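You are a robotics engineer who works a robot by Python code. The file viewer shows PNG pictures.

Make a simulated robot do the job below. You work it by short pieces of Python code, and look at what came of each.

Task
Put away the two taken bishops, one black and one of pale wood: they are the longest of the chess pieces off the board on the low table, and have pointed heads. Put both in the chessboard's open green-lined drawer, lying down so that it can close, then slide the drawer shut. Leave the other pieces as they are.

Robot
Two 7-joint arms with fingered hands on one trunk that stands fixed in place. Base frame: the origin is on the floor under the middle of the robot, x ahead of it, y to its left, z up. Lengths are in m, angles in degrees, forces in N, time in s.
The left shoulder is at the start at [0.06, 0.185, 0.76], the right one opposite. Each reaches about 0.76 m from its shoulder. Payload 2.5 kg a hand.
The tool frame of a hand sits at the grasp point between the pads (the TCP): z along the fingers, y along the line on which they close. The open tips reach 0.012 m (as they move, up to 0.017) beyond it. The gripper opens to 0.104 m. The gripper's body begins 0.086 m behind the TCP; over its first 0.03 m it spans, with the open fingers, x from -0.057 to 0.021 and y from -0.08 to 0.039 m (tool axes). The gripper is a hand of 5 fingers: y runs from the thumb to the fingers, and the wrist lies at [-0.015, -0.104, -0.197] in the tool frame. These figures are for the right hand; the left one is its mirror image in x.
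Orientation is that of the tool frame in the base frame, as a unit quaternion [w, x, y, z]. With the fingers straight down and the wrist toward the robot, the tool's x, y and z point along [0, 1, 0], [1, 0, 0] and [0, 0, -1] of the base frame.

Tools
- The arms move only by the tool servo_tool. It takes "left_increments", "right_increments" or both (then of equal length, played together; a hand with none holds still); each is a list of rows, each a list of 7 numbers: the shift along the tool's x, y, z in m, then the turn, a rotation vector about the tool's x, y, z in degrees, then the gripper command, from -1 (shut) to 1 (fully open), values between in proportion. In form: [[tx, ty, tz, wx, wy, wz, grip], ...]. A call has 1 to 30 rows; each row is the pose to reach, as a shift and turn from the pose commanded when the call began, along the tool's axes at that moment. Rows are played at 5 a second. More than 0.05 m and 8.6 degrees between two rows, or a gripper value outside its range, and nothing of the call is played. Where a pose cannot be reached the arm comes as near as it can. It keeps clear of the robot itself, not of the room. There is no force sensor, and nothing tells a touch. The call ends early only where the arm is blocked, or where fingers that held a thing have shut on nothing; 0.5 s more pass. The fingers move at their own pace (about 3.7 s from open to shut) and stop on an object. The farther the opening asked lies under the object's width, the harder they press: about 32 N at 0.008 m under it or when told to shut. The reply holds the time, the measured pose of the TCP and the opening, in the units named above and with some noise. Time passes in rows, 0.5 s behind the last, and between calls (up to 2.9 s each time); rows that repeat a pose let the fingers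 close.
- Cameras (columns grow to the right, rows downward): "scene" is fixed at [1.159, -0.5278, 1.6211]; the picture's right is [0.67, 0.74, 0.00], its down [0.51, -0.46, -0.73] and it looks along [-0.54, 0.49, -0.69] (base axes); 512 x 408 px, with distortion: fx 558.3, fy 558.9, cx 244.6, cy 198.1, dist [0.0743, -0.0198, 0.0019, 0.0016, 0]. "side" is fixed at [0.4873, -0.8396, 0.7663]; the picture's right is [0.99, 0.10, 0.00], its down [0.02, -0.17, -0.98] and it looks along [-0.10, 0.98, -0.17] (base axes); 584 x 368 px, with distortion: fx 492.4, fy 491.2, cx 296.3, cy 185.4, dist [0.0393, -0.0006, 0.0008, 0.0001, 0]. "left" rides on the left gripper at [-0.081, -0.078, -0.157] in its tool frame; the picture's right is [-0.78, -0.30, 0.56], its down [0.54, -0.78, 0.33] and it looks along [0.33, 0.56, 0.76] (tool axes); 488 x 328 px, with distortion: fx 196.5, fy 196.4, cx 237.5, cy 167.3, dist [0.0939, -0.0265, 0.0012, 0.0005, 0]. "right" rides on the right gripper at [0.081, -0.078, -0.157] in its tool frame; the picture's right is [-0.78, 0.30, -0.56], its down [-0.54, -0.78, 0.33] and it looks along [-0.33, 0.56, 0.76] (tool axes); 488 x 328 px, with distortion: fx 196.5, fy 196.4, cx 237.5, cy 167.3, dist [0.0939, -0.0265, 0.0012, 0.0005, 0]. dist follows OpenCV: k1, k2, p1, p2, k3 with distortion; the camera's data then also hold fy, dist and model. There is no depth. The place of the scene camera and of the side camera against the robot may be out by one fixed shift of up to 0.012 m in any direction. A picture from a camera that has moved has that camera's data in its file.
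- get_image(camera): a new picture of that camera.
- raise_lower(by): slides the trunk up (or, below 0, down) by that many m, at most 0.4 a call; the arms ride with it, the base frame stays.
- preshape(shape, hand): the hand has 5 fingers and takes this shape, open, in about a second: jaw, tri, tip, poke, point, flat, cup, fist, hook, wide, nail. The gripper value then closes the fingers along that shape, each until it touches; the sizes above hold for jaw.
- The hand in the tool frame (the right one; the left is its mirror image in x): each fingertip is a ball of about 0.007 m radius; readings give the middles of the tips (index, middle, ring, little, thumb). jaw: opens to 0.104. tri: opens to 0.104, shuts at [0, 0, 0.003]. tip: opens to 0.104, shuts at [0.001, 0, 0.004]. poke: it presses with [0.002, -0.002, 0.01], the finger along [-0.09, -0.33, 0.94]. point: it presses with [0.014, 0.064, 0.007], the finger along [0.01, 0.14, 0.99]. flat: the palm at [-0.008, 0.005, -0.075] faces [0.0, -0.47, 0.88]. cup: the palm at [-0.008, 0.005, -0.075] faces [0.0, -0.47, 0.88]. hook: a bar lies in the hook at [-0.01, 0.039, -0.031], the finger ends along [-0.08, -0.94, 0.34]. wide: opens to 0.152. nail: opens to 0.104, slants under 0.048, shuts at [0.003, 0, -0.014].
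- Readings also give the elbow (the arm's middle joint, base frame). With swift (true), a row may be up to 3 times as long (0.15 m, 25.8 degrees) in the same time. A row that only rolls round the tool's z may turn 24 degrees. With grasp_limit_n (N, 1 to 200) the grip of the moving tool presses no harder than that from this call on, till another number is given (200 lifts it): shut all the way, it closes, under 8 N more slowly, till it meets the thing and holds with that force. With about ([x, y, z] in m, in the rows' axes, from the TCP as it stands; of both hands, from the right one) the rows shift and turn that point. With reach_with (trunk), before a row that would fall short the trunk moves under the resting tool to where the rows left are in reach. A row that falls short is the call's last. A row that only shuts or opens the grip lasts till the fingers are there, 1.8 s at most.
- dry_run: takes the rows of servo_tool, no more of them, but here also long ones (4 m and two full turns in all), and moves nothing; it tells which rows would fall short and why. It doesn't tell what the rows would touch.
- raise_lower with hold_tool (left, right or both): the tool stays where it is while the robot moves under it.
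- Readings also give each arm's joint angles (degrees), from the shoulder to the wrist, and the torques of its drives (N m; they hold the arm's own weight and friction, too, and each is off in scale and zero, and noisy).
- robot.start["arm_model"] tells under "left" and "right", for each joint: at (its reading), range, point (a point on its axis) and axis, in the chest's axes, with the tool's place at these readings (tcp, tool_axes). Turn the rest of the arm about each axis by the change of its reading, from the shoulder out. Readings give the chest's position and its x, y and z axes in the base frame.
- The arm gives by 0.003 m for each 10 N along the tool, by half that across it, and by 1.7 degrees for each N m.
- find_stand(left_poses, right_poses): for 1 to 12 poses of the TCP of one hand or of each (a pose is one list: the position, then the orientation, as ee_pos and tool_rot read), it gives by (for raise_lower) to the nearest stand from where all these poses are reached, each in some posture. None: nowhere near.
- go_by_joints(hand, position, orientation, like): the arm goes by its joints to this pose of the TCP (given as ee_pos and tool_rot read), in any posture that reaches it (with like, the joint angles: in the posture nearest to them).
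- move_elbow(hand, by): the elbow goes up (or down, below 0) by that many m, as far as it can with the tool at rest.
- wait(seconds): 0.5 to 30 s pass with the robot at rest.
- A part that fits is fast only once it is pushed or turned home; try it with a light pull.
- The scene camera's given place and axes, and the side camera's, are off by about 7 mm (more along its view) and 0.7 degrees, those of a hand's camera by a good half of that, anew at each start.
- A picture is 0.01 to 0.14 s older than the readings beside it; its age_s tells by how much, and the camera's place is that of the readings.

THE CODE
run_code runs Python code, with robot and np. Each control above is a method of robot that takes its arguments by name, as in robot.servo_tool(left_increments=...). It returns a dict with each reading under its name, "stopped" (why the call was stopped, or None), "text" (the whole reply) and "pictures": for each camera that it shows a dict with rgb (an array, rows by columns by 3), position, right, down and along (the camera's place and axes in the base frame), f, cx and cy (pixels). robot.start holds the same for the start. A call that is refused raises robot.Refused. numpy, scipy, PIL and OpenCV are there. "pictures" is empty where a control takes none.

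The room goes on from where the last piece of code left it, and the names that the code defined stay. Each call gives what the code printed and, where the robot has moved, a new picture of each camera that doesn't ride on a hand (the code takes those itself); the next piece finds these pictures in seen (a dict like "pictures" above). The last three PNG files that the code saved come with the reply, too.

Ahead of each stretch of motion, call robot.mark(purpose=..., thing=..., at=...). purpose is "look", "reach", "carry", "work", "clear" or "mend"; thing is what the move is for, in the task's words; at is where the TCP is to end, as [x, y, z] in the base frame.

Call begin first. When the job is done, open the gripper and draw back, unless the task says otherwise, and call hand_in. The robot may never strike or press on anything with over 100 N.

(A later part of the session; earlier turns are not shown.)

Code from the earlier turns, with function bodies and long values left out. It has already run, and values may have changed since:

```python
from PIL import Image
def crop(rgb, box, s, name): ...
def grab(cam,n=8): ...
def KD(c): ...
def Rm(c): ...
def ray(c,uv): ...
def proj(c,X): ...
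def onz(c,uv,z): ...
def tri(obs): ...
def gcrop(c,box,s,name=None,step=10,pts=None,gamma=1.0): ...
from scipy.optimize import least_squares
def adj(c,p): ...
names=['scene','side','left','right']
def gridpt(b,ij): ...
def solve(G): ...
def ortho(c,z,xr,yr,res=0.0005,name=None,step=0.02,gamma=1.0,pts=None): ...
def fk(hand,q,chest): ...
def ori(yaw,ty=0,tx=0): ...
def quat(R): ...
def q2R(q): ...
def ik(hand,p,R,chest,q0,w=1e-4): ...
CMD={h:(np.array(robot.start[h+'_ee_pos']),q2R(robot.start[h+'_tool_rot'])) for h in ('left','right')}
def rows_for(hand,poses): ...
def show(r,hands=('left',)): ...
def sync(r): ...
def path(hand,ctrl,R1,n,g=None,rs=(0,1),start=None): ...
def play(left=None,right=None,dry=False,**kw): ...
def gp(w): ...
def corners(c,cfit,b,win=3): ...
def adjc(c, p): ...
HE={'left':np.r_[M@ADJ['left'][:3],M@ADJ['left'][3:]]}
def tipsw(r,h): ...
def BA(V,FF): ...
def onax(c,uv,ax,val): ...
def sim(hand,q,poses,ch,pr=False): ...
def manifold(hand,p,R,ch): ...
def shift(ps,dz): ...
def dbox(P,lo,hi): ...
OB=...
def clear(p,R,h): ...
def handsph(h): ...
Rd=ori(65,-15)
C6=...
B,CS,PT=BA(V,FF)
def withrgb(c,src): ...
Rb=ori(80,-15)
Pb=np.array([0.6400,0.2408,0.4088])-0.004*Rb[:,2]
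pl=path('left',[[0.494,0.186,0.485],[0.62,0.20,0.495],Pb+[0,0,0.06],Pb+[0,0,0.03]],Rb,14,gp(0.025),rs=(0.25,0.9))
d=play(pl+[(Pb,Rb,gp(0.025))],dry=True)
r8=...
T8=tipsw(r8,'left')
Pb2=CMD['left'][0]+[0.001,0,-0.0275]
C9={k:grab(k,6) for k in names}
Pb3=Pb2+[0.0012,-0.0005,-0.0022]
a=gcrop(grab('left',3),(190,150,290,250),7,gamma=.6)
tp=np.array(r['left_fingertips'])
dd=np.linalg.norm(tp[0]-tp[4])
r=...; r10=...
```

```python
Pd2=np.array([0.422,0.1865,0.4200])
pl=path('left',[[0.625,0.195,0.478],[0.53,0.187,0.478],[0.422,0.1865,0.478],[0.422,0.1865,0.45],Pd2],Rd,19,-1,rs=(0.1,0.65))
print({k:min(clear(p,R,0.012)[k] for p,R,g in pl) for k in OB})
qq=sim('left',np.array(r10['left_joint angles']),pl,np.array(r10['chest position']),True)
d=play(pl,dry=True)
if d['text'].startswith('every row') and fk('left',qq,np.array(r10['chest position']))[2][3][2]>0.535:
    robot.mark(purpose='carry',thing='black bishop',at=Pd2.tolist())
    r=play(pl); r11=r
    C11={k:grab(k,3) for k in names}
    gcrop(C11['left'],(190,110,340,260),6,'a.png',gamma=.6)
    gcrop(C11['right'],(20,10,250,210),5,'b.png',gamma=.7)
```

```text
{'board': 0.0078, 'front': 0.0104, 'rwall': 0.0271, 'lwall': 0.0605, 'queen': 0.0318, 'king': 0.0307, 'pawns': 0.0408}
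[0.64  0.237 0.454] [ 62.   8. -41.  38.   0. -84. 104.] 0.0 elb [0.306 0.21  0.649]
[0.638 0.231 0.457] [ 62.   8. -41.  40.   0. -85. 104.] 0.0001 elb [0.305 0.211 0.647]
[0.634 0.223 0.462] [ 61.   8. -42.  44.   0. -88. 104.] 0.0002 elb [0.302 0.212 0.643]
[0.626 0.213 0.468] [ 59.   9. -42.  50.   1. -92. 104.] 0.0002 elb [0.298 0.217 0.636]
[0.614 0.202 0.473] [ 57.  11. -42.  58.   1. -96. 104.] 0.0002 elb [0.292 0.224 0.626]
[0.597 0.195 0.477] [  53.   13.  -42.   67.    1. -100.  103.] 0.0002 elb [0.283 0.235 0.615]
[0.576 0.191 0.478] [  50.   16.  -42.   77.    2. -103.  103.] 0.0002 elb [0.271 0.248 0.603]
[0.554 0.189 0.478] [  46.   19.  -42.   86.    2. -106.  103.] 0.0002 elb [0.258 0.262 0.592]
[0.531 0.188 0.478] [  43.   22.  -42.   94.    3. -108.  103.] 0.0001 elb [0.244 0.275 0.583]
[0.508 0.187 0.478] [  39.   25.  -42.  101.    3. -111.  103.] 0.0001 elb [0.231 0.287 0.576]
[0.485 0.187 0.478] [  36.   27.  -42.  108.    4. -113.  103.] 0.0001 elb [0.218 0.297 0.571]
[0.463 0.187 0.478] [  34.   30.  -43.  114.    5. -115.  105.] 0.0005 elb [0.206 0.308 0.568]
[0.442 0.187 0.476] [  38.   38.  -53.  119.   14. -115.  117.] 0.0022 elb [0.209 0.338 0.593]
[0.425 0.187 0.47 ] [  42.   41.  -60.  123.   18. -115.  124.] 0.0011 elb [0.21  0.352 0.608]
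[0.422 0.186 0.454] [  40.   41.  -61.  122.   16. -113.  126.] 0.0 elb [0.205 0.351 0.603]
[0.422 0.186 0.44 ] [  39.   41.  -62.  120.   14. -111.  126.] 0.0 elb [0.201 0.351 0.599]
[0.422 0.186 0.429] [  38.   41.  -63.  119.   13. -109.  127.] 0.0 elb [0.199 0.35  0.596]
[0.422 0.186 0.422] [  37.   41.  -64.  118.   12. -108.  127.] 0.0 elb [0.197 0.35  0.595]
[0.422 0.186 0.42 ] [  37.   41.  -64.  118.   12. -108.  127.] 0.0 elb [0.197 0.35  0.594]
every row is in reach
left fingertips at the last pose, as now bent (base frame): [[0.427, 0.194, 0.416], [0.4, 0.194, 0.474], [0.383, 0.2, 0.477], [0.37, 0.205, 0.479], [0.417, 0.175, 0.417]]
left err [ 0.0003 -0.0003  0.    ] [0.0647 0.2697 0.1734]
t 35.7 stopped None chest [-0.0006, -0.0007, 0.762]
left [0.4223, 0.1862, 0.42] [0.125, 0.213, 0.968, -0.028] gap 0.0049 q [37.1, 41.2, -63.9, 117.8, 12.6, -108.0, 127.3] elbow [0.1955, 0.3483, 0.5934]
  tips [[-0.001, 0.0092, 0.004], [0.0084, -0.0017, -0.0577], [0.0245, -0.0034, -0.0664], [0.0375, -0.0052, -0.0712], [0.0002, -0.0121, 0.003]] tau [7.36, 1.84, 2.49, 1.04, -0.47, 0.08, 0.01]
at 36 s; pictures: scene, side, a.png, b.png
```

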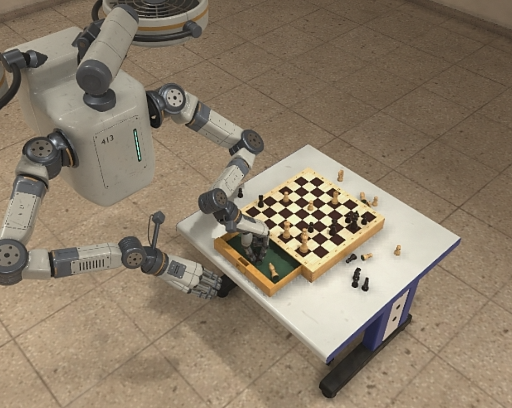

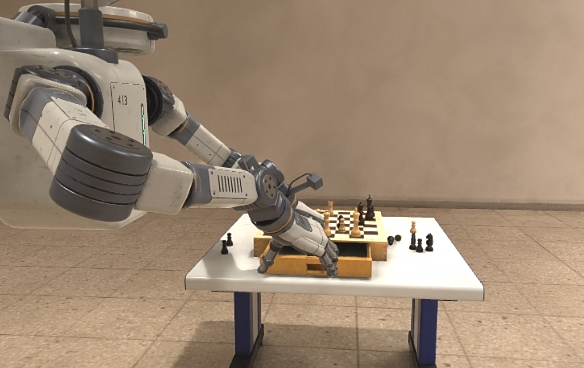

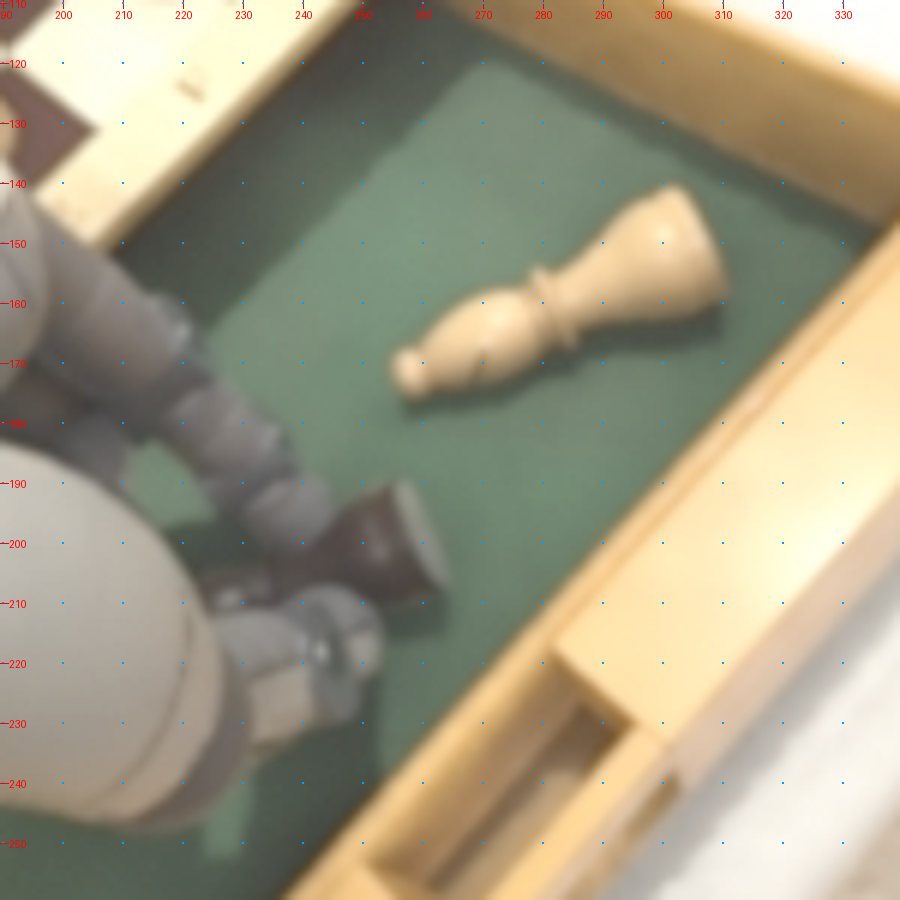

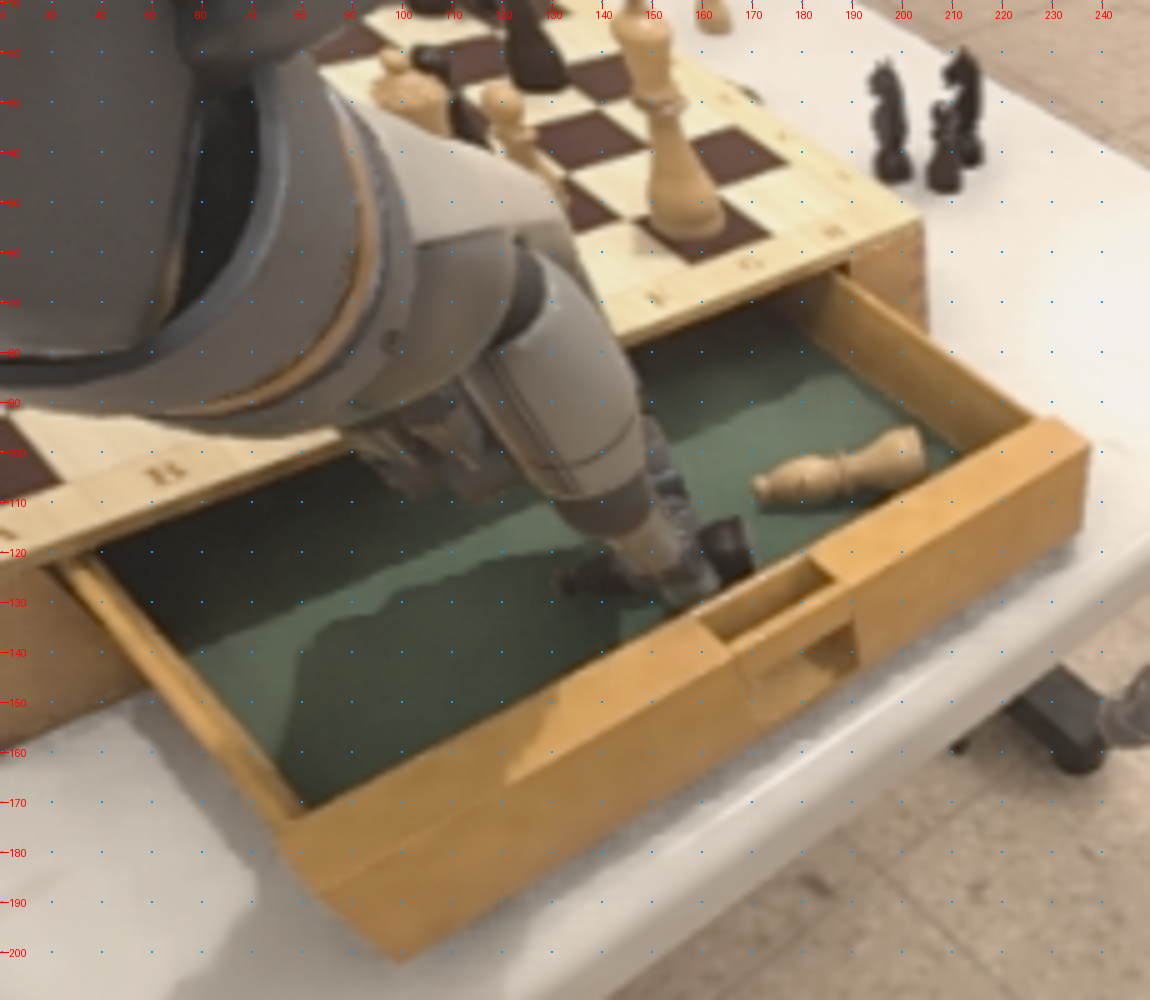

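```python
PLend=np.array([0.39,0.33,0.61])
robot.mark(purpose='clear',thing='black bishop',at=(Pd2+[0,0,0.02]).tolist())
r=play([(Pd2,Rd,gp(0.026))]+path('left',[Pd2+[0,0,0.02]],Rd,3,gp(0.028)))
robot.mark(purpose='reach',thing='drawer',at=[0.452,0.11,0.426])
r=robot.preshape(shape='poke',hand='right'); show(r,('left','right')); r12=r
C12={k:grab(k,3) for k in names}
gcrop(C12['right'],(0,0,488,328),3,'a.png',step=20,gamma=.8)
gcrop(C12['side'],(230,160,400,290),7,'b.png',gamma=.8)
RP=ori(5,40); tip_t=np.array(r['right_fingertips'][0])
def push(y,x=0.452): return np.array([x,y-0.007,0.423])-RP@tip_t
print(np.array(r['right_fingertips'])@RP.T)
pl=path('left',[[0.422,0.1865,0.50],[0.42,0.20,0.59],PLend],ori(15),16,gp(0.04),rs=(0.1,0.9))
pr=path('right',[[0.445,0.05,0.435],push(0.115)],RP,12); pr=[(CMD['right'][0],CMD['right'][1],1)]*4+pr
print({k:min(clear(p,R,0.028)[k] for p,R,g in pl) for k in OB})
ch=np.array(r['chest position'])
sim('left',np.array(r['left_joint angles']),pl[1::2],ch,True)
ex=[(push(y),RP,1) for y in (0.15,0.2,0.25)]
sim('right',np.array(r['right_joint angles']),pr[5::2]+ex,ch,True)
d=play(pl+[pl[-1]]*3,pr+ex,dry=True)
```

```text
left err [ 0.      0.0001 -0.0004] [0.0647 0.2697 0.1734]
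t 37.6 stopped None chest [-0.0005, -0.0007, 0.762]
left [0.422, 0.1866, 0.4396] [0.125, 0.213, 0.968, -0.028] gap 0.0307 q [38.5, 41.4, -62.1, 120.3, 14.4, -111.2, 126.0] elbow [0.202, 0.3527, 0.596]
  tips [[-0.0003, 0.0206, 0.0033], [0.0091, -0.0034, -0.0478], [0.0244, -0.0073, -0.0547], [0.0365, -0.0089, -0.0624], [-0.0003, -0.0218, 0.0025]] tau [9.74, 1.94, 3.12, 1.39, -0.48, -0.22, -0.01]
t 39.2 stopped None chest [-0.0005, -0.0007, 0.762]
left [0.4221, 0.1868, 0.4398] [0.125, 0.213, 0.968, -0.028] gap 0.0307 q [38.5, 41.4, -62.1, 120.3, 14.4, -111.2, 126.0] elbow [0.202, 0.3527, 0.596]
  tips [[-0.0003, 0.0206, 0.0033], [0.0091, -0.0034, -0.0478], [0.0244, -0.0073, -0.0547], [0.0365, -0.0089, -0.0624], [-0.0003, -0.0218, 0.0025]] tau [9.08, 1.65, 2.86, 1.19, -0.53, -0.1, 0.02]
right [0.3908, -0.0005, 0.4683] [-0.219, 0.517, 0.816, 0.138] gap 0.0 q [68.5, 49.3, -93.5, 116.1, -125.3, 34.0, -117.4] elbow [0.2348, -0.3768, 0.688]
  tips [[0.0016, 0.0029, 0.0043], [-0.0097, -0.0041, -0.0425], [-0.0244, -0.0072, -0.0529], [-0.038, -0.0088, -0.056], [0.0105, 0.0013, -0.0386]] tau [7.27, 2.08, 4.73, 2.43, -0.08, -0.93, -0.14]
[[ 0.0025  0.0042 -0.0023]
 [-0.0011 -0.035   0.0263]
 [-0.0026 -0.0531  0.0248]
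 [-0.0031 -0.0656  0.0185]
 [ 0.0028 -0.0166  0.0363]]
{'board': 0.0182, 'front': 0.0048, 'rwall': 0.0851, 'lwall': 0.0684, 'queen': 0.0356, 'king': 0.0605, 'pawns': 0.1984}
[0.422 0.187 0.451] [  39.   42.  -61.  121.   15. -112.  125.] 0.0 elb [0.202 0.351 0.603]
[0.422 0.187 0.482] [  43.   43.  -59.  125.   20. -115.  120.] 0.0001 elb [0.209 0.357 0.617]
[0.421 0.191 0.525] [  50.   47.  -58.  130.   28. -115.  111.] 0.0003 elb [0.217 0.371 0.645]
[0.418 0.207 0.569] [  56.   54.  -52.  133.   39. -112.   98.] 0.0003 elb [0.208 0.393 0.675]
[0.408 0.25  0.591] [  56.   68.  -46.  134.   50. -100.   82.] 0.0006 elb [0.161 0.43  0.709]
[0.399 0.29  0.603] [ 54.  82. -43. 132.  60. -86.  66.] 0.0006 elb [0.11  0.45  0.744]
[0.393 0.319 0.608] [ 54.  91. -44. 130.  67. -77.  56.] 0.0004 elb [0.077 0.454 0.767]
[0.39 0.33 0.61] [ 54.  93. -44. 129.  68. -74.  54.] 0.0001 elb [0.066 0.455 0.775]
[0.397 0.006 0.464] [  67.   48.  -93.  114. -128.   34. -115.] 0.0001 elb [ 0.241 -0.371  0.684]
[0.412 0.022 0.455] [  63.   43.  -90.  110. -133.   34. -109.] 0.0003 elb [ 0.247 -0.357  0.668]
[0.429 0.045 0.443] [  58.   38.  -86.  105. -141.   35. -102.] 0.0004 elb [ 0.252 -0.335  0.644]
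[0.442 0.072 0.433] [  53.   32.  -83.  100. -148.   37.  -95.] 0.0003 elb [ 0.254 -0.31   0.621]
[0.448 0.094 0.427] [  50.   27.  -80.   97. -155.   39.  -89.] 0.0003 elb [ 0.253 -0.289  0.603]
[0.449 0.104 0.425] [  48.   24.  -79.   96. -158.   40.  -87.] 0.0001 elb [ 0.252 -0.28   0.596]
[0.449 0.139 0.425] [  48.   18.  -79.   92. -160.   43.  -86.] 0.0001 elb [ 0.259 -0.248  0.59 ]
[0.449 0.189 0.425] [  49.    7.  -80.   83. -162.   44.  -85.] 0.0002 elb [ 0.265 -0.201  0.586]
[0.449 0.239 0.425] [  49.   -3.  -80.   72. -164.   43.  -84.] 0.0002 elb [ 0.266 -0.151  0.59 ]
every row is in reach
left fingertips at the last pose, as now bent (base frame): [[0.41, 0.336, 0.606], [0.383, 0.338, 0.658], [0.376, 0.353, 0.665], [0.372, 0.363, 0.672], [0.368, 0.325, 0.607]]
right fingertips at the last pose, as now bent (base frame): [[0.452, 0.243, 0.423], [0.448, 0.204, 0.451], [0.447, 0.186, 0.449], [0.446, 0.173, 0.443], [0.452, 0.222, 0.46]]
at 39 s; pictures: scene, side, a.png, b.png
```

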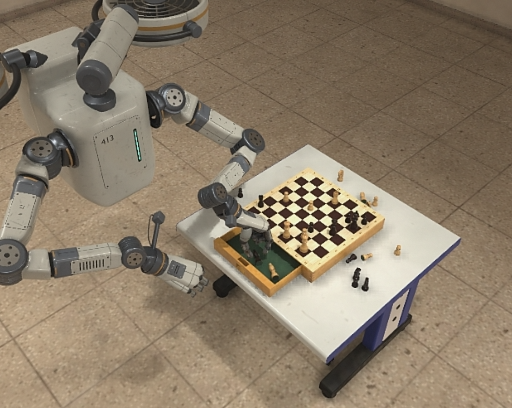

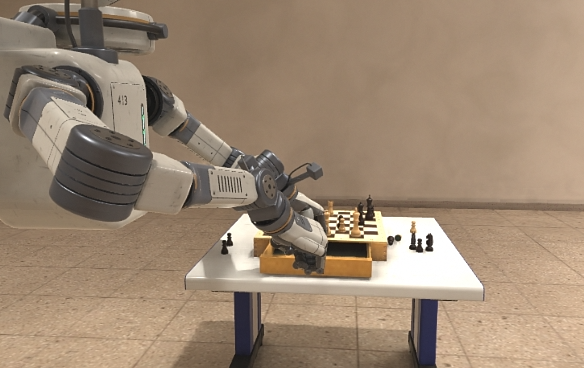

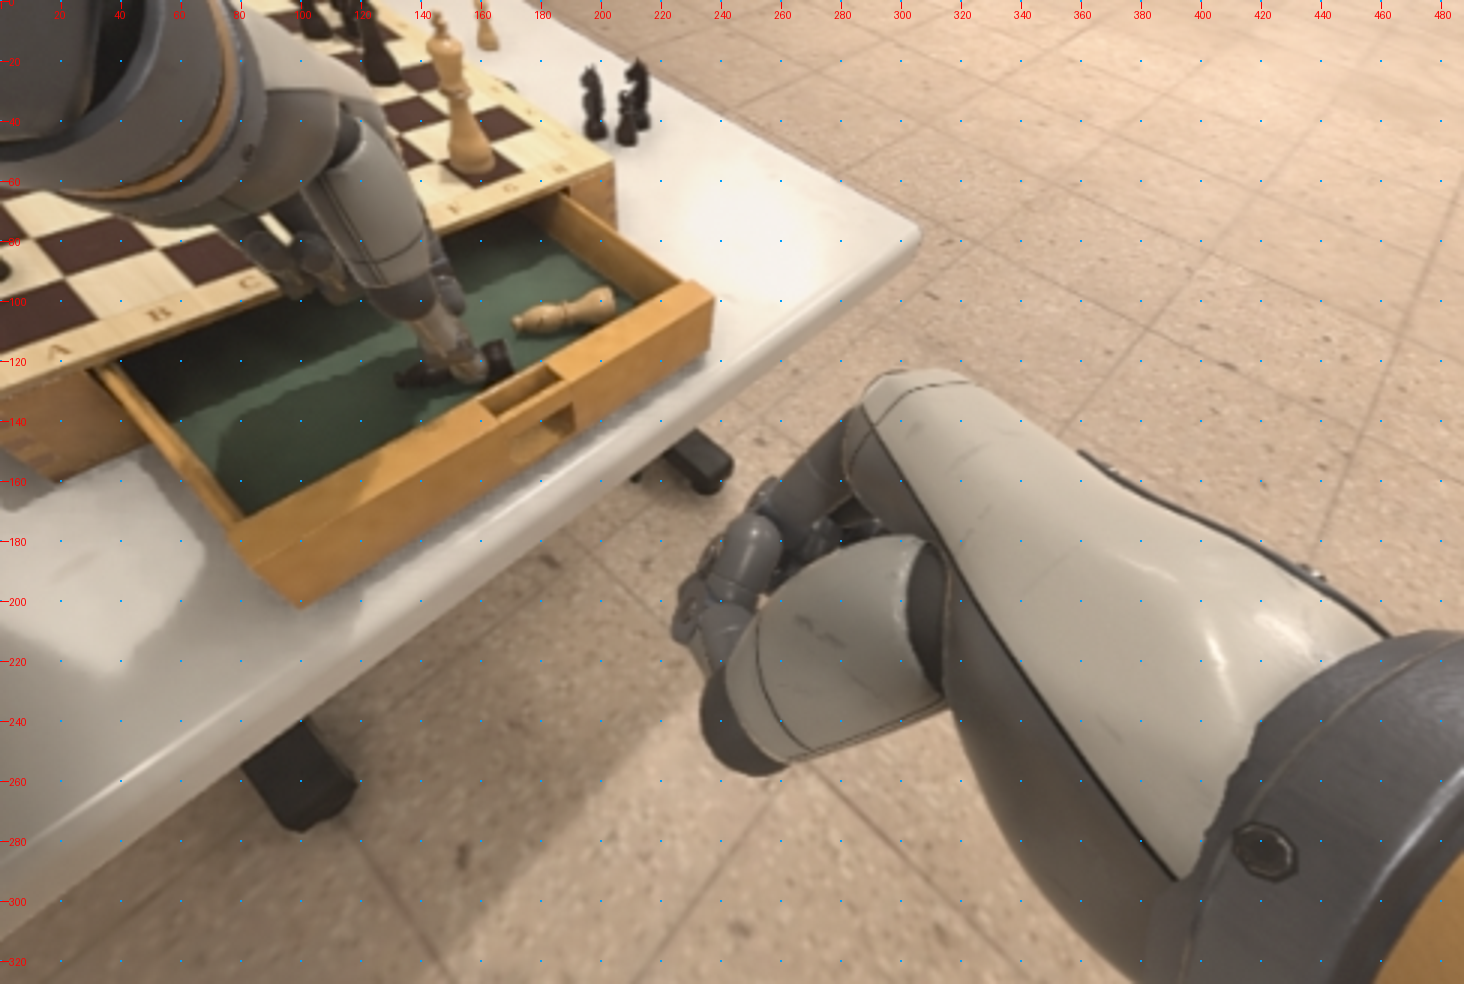

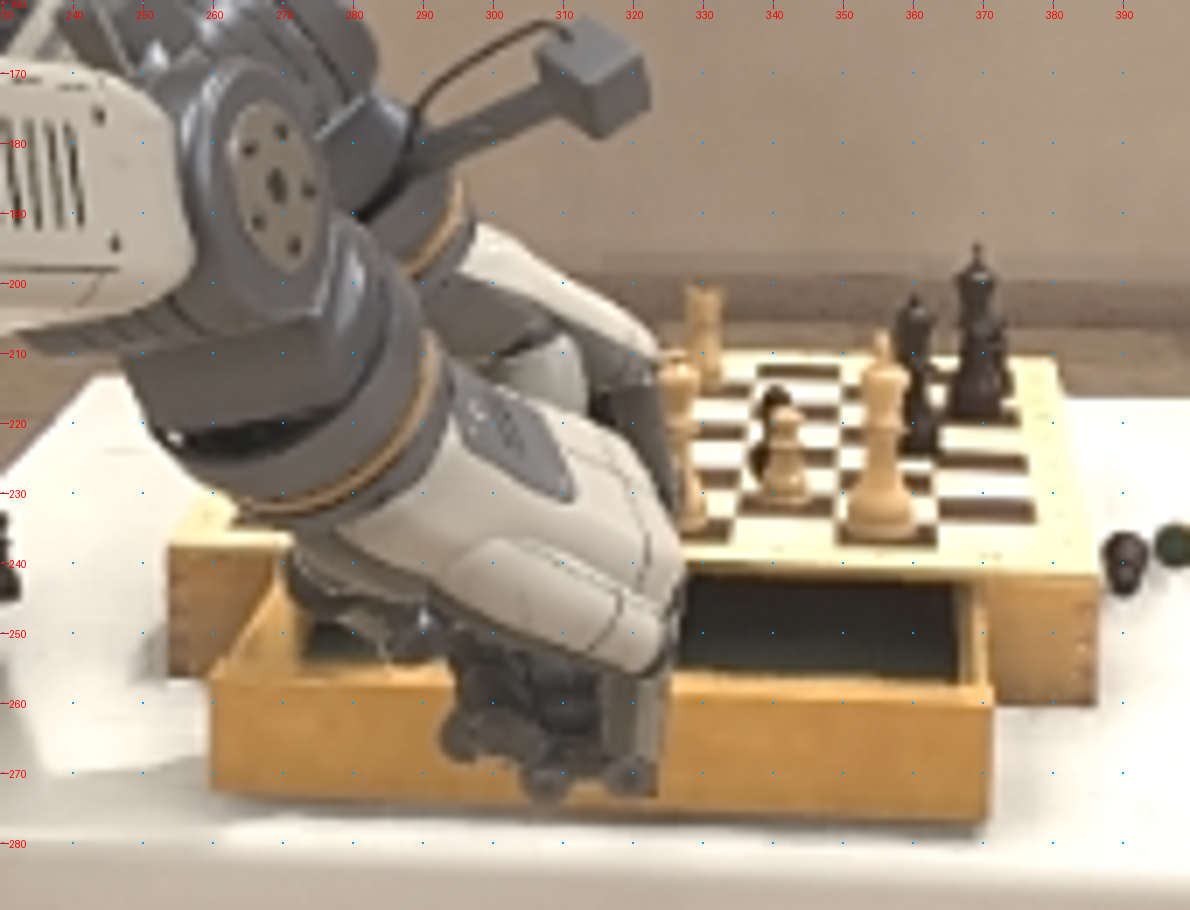

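```python
RP=ori(8,40)
def push(y,x=0.453): return np.array([x+0.0115*(y-0.127),y-0.007,0.4235])-RP@tip_t
pl=path('left',[[0.422,0.1865,0.50],[0.42,0.20,0.59],PLend],ori(15),16,gp(0.03),rs=(0.1,0.9))
pl=[(p,R,gp(0.03) if i<5 else 1) for i,(p,R,g) in enumerate(pl)]
pr=path('right',[[0.447,0.05,0.433],push(0.119)],RP,11); pr=[(CMD['right'][0],CMD['right'][1],1)]*5+pr
md=[]
for (p,R,g),(p2,R2_,g2) in zip(pl,pr):
    A=[p+R@v for v in ([.015,-.104,-.197],[-.081,-.078,-.157],[.015,-.06,-.13])]; Bq=[p2+R2_@v for v in ([-.015,-.104,-.197],[.081,-.078,-.157])]
    md.append(min(np.linalg.norm(a-b) for a in A for b in Bq))
print(np.round(md,3))
d=play(pl+[pl[-1]]*3,pr+[(push(y),RP,1) for y in (0.15,0.2,0.25)],dry=True)
if d['text'].startswith('every row') and min(md)>0.13:
    robot.mark(purpose='reach',thing='drawer',at=push(0.119).tolist())
    r=play(pl,pr)
    if r['stopped'] is None:
        C13={k:grab(k,3) for k in names}
        gcrop(C13['right'],(0,0,488,328),3,'a.png',step=20,gamma=.8)
        robot.mark(purpose='work',thing='drawer',at=push(0.246).tolist())
        r=play(right=path('right',[push(0.223)],RP,17)); r14=r
        C14={k:grab(k,6) for k in names}
        gcrop(C14['right'],(0,0,488,328),3,'b.png',step=20,gamma=.8)
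        gcrop(C14['left'],(0,0,488,328),3,'c.png',step=20)
        print(tipsw(r,'right')[0])
```

```text
[0.162 0.162 0.163 0.168 0.167 0.166 0.167 0.176 0.189 0.203 0.217 0.228
 0.237 0.242 0.245 0.246]
every row is in reach
left fingertips at the last pose, as now bent (base frame): [[0.41, 0.336, 0.606], [0.383, 0.338, 0.658], [0.376, 0.353, 0.665], [0.372, 0.363, 0.672], [0.368, 0.325, 0.607]]
right fingertips at the last pose, as now bent (base frame): [[0.455, 0.243, 0.424], [0.453, 0.204, 0.452], [0.452, 0.185, 0.449], [0.452, 0.173, 0.444], [0.455, 0.222, 0.461]]
left err [ 0.0004  0.001  -0.0017] [-0.0909  0.0698 -0.0463]
right err [-0.0005 -0.0005 -0.0003] [-0.2316  0.0509 -0.1241]
t 42.9 stopped None chest [-0.0009, -0.0006, 0.7609]
left [0.3904, 0.331, 0.6083] [0.0, 0.609, 0.793, -0.001] gap 0.093 q [62.3, 93.0, -51.6, 128.4, 68.9, -74.5, 53.5] elbow [0.0687, 0.4558, 0.7703]
  tips [[-0.0003, 0.0581, 0.0022], [0.0088, -0.0037, -0.0466], [0.0244, -0.0073, -0.0547], [0.0365, -0.0089, -0.0624], [0.0003, -0.0597, 0.0014]] tau [5.6, 2.67, 3.8, -1.03, -0.49, 0.42, 0.06]
right [0.4501, 0.1071, 0.4255] [-0.257, 0.618, 0.709, 0.223] gap 0.0 q [50.8, 24.4, -80.9, 94.7, -152.8, 37.9, -91.0] elbow [0.2619, -0.2798, 0.6012]
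  tips [[0.0022, -0.0002, 0.0033], [-0.0088, -0.0043, -0.0473], [-0.0244, -0.0077, -0.0545], [-0.0367, -0.0089, -0.0619], [0.0063, -0.0022, -0.0417]] tau [7.73, -0.7, 4.35, 3.68, -0.25, -1.02, -0.13]
right err [ 0.0002 -0.     -0.0004] [-0.309   0.0662  0.0573]
t 47.0 stopped None chest [-0.0009, -0.0006, 0.7609]
right [0.452, 0.2116, 0.4254] [-0.257, 0.617, 0.71, 0.222] gap 0.0 q [51.2, 3.4, -81.0, 77.6, -157.8, 41.2, -88.3] elbow [0.2704, -0.1819, 0.5923]
  tips [[0.0022, -0.0002, 0.0033], [-0.0088, -0.0043, -0.0473], [-0.0244, -0.0077, -0.0545], [-0.0367, -0.0089, -0.0619], [0.0063, -0.0022, -0.0417]] tau [7.93, -3.65, 4.02, 4.16, -0.31, -0.96, -0.09]
[0.4513 0.2153 0.4243]
at 47 s; pictures: scene, side, a.png, b.png, c.png
```

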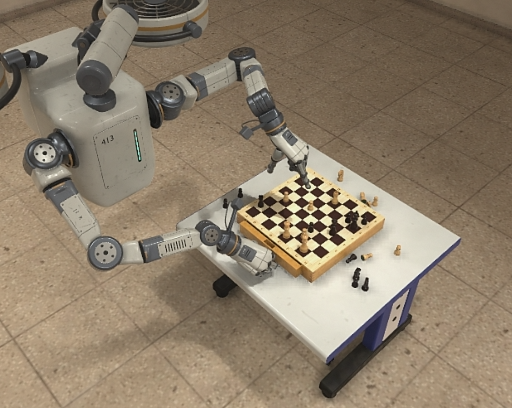

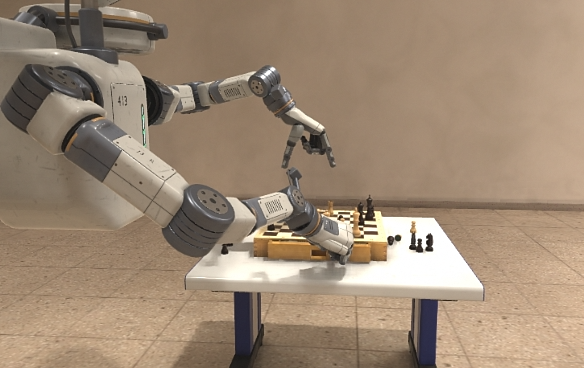

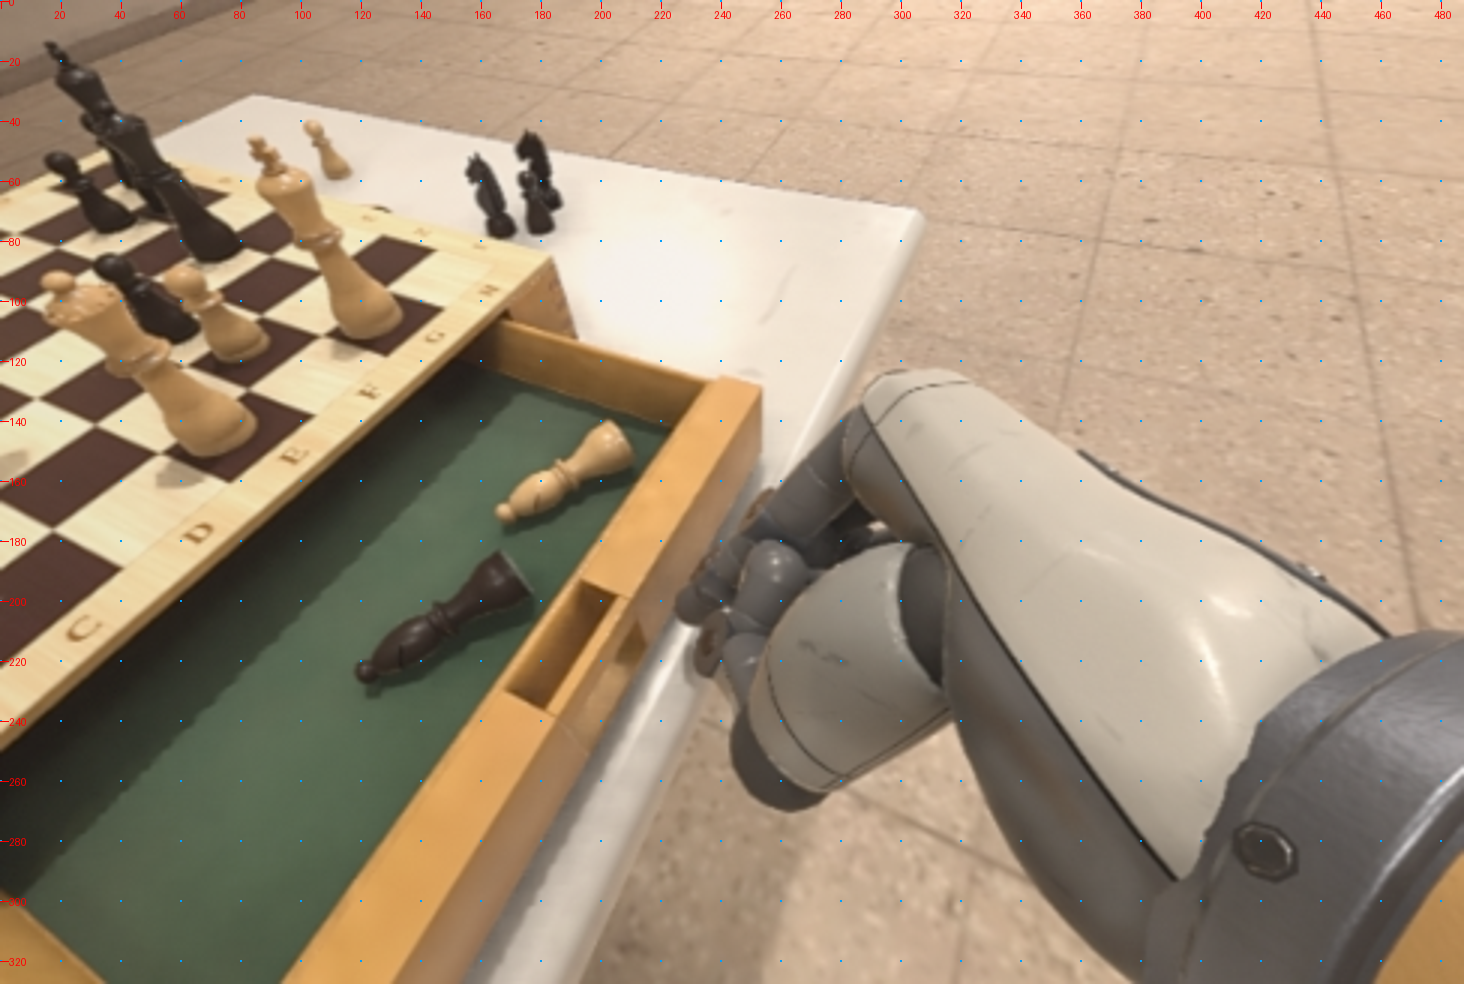

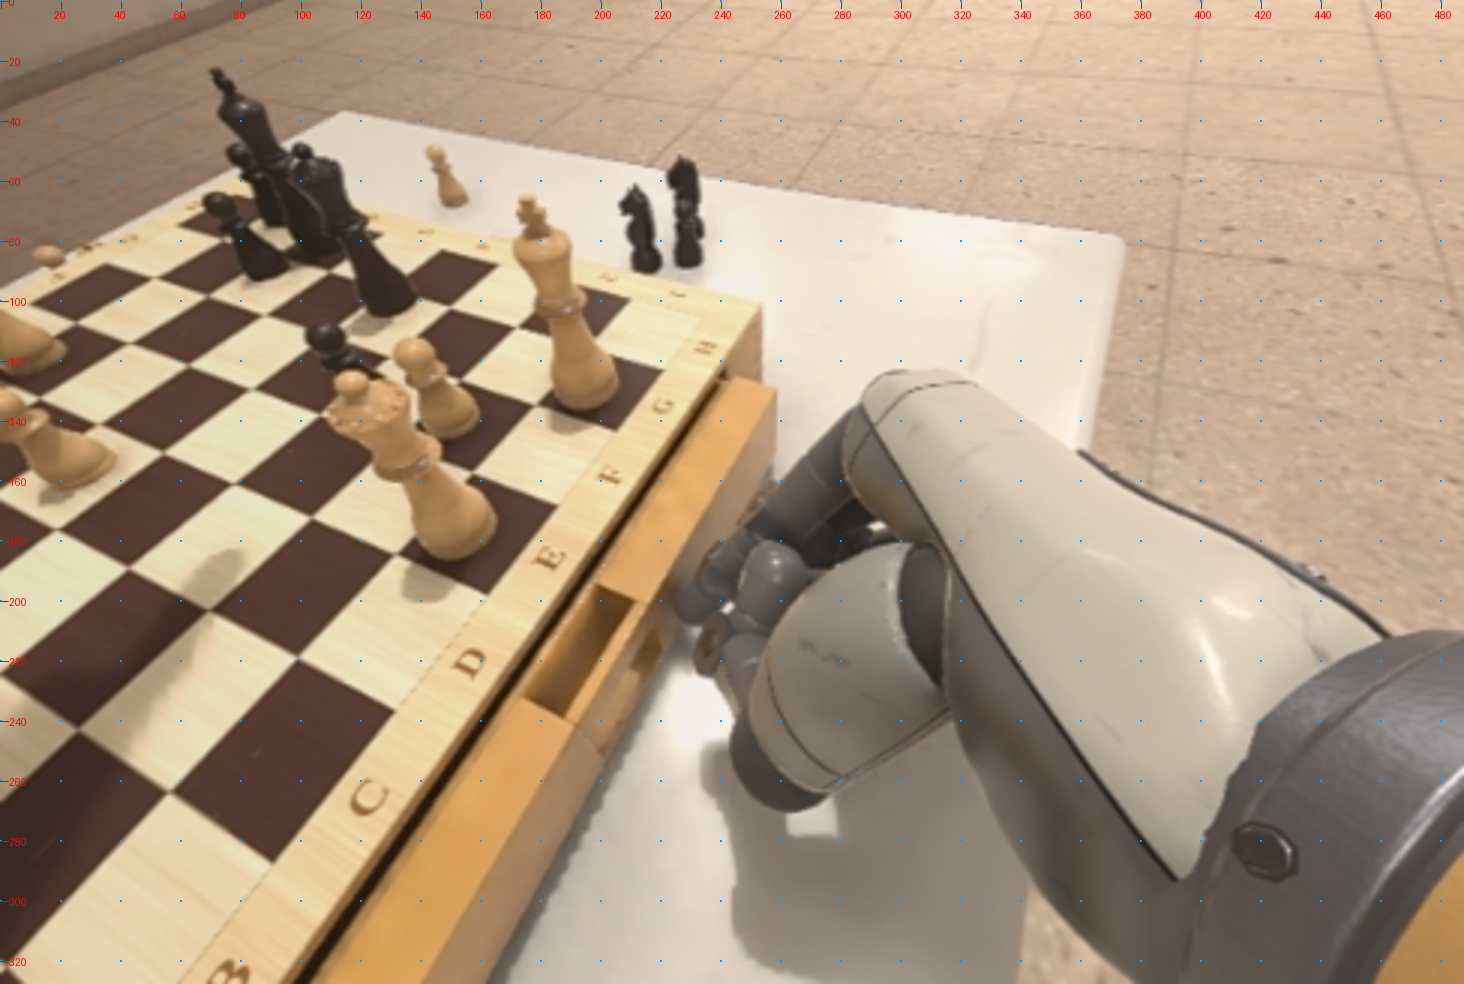

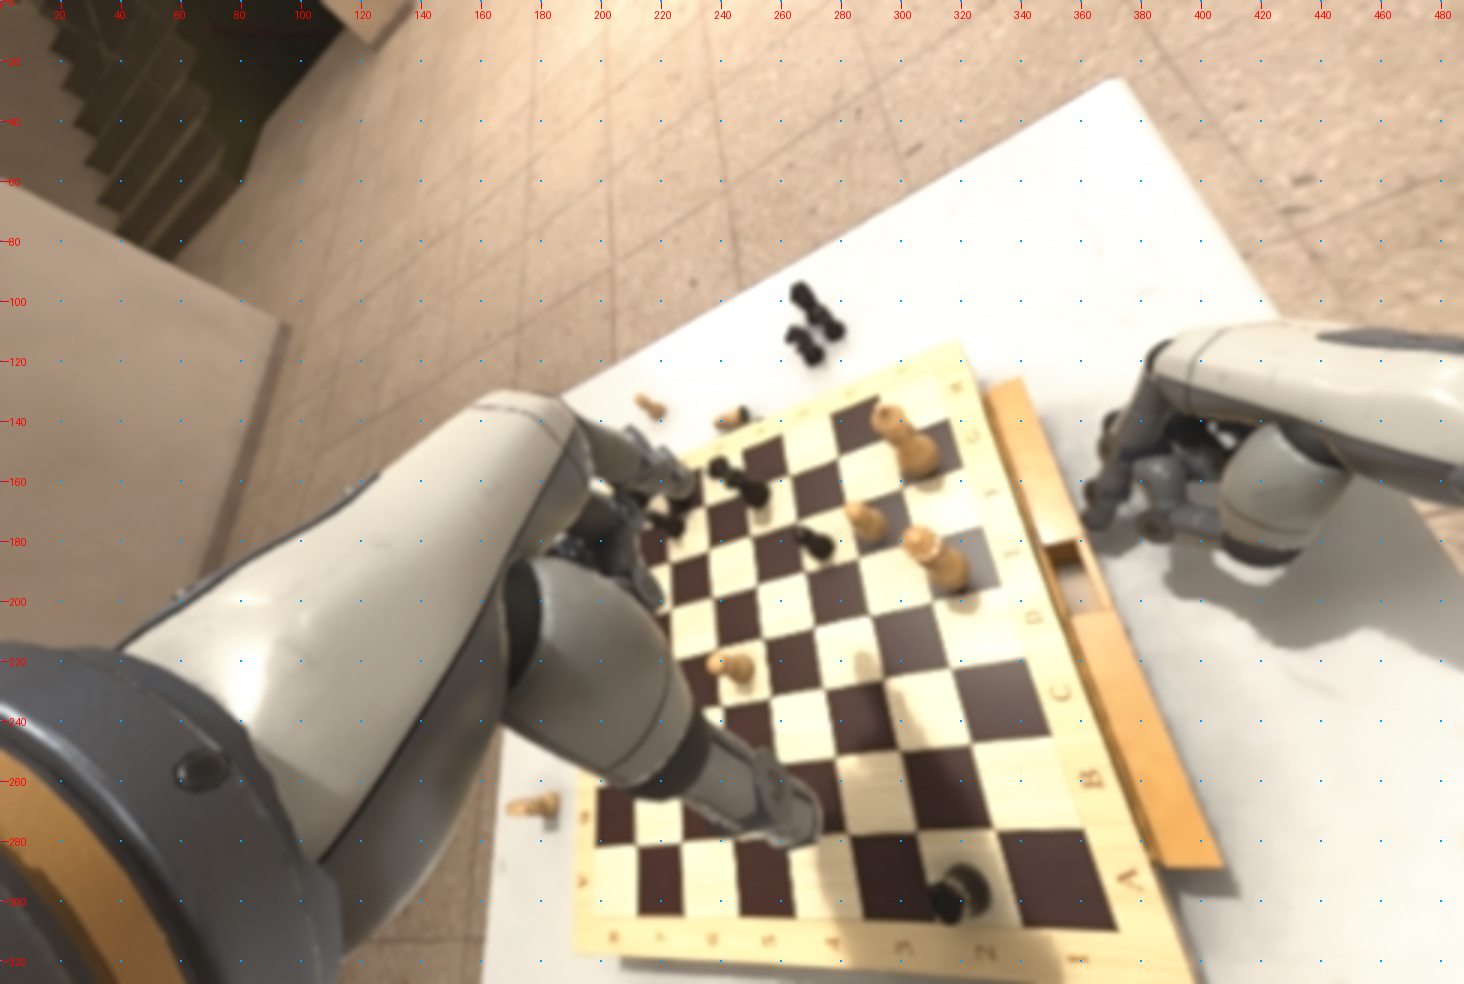

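```python
def fitcam(n,c):
    c0=adjc(c,HE[n]); o=corners(c,c0,B,4)
    f=lambda p: np.r_[((proj(adjc(c,HE[n]+p),[gridpt(B,ij) for ij in o])-np.array(list(o.values())))/0.3).ravel(),p[:3]/0.002,np.degrees(p[3:])/0.3]
    s=least_squares(f,np.zeros(6),x_scale='jac',loss='soft_l1'); print(n,len(o),s.x[:3],np.degrees(s.x[3:])); return adjc(c,HE[n]+s.x)
cl=fitcam('left',C14['left']); cr=fitcam('right',C14['right'])
a=ortho(cl,0.440,(0.26,0.59),(0.19,0.28),0.00025,step=.01); b=ortho(cr,0.440,(0.26,0.59),(0.19,0.28),0.00025,step=.01)
Image.fromarray(np.vstack([a,b])).save('a.png')
gcrop(cr,(215,90,275,160),14,'b.png',step=5,gamma=.8)
gcrop(C6['right'],(15,105,75,165),14,'c.png',step=5,gamma=.7)
```

```text
left 18 [-0.0005 -0.0002  0.0012] [ 0.0328 -0.0215 -0.0203]
right 11 [0.     0.0002 0.0003] [0.0386 0.0528 0.0161]
at 47 s; pictures: a.png, b.png, c.png
```

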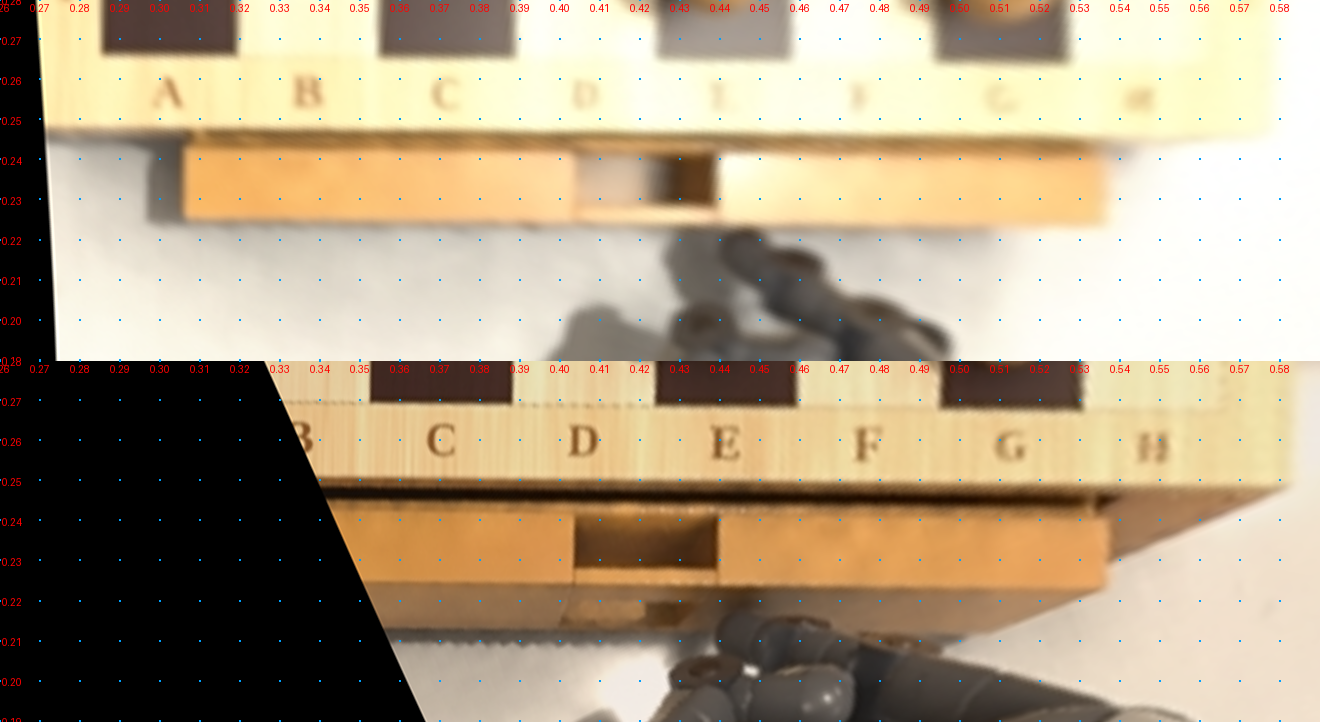

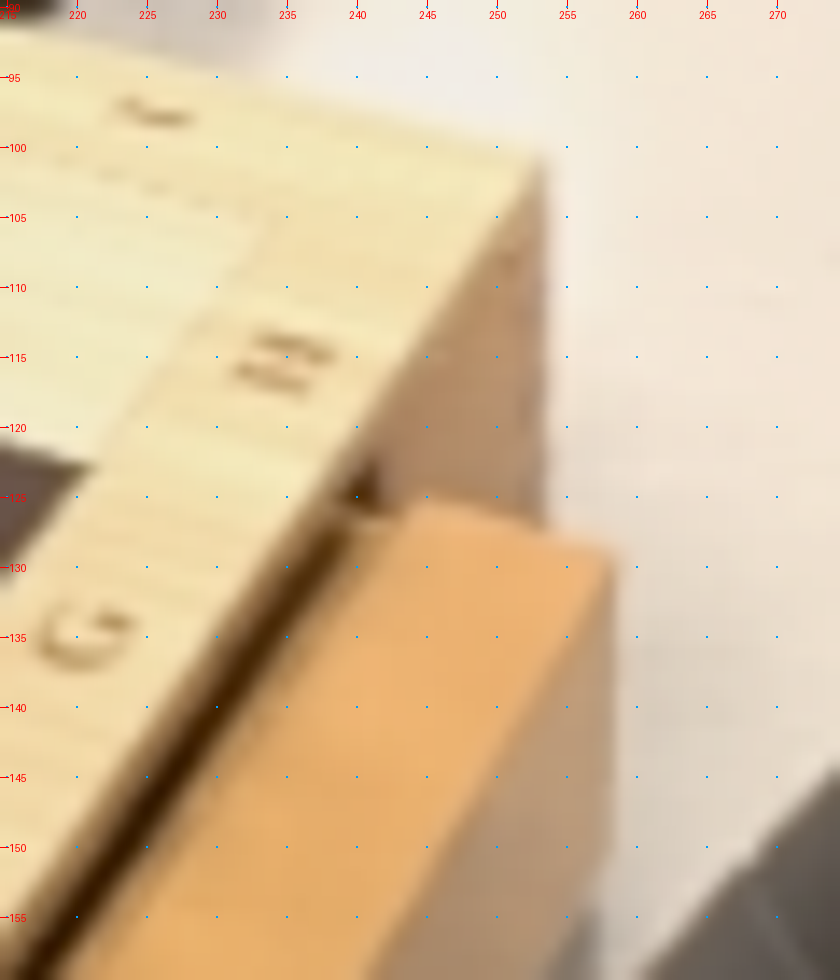

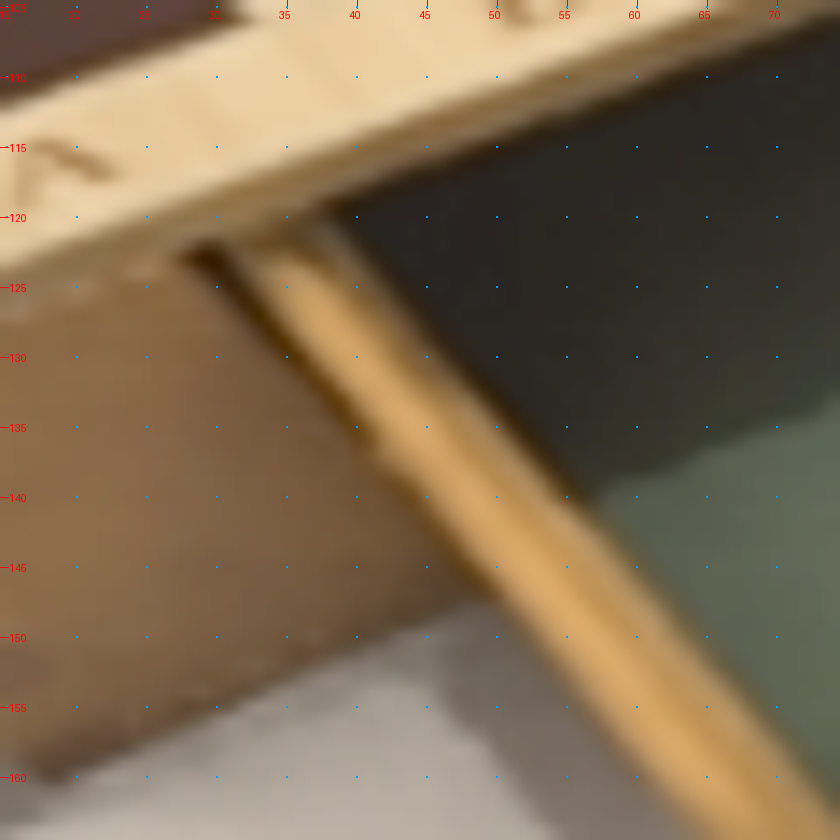

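```python
print(onax(cr,(241.5,122),1,0.2453),onax(CS[7],(27,122.7),1,0.2476))
r=play(right=path('right',[push(0.230)],RP,4)); r15=r
C15={k:grab(k,6) for k in names}
cl2=withrgb(cl,C15['left']); cr=fitcam('right',C15['right']); fitcam('left',C15['left'])
a=ortho(cl,0.440,(0.26,0.59),(0.20,0.28),0.00025,step=.01); b=ortho(cl2,0.440,(0.26,0.59),(0.20,0.28),0.00025,step=.01); c=ortho(cr,0.440,(0.26,0.59),(0.20,0.28),0.00025,step=.01)
Image.fromarray(np.vstack([a,b,c])).save('a.png')
gcrop(cr,(215,90,275,160),14,'b.png',step=5,gamma=.8)
```

```text
[0.5391 0.2453 0.4412] [0.3043 0.2476 0.4423]
right err [-0.0002 -0.0001  0.0004] [-0.4091  0.0107 -0.0496]
t 50.7 stopped None chest [-0.0009, -0.0006, 0.7609]
right [0.4517, 0.2185, 0.4262] [-0.256, 0.618, 0.71, 0.222] gap 0.0 q [51.4, 2.0, -81.1, 76.1, -157.9, 41.1, -88.3] elbow [0.2716, -0.1714, 0.5943]
  tips [[0.0017, 0.0007, 0.0031], [-0.0088, -0.0043, -0.0473], [-0.0244, -0.0077, -0.0545], [-0.0367, -0.0089, -0.0619], [0.0063, -0.0022, -0.0417]] tau [8.0, -4.37, 4.0, 4.49, -0.27, -1.03, -0.07]
right 11 [ 0.0001  0.0015 -0.0009] [0.0686 0.0608 0.0488]
left 18 [-0.0005 -0.0002  0.0012] [ 0.0352 -0.0208 -0.0184]
at 51 s; pictures: scene, side, a.png, b.png
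```

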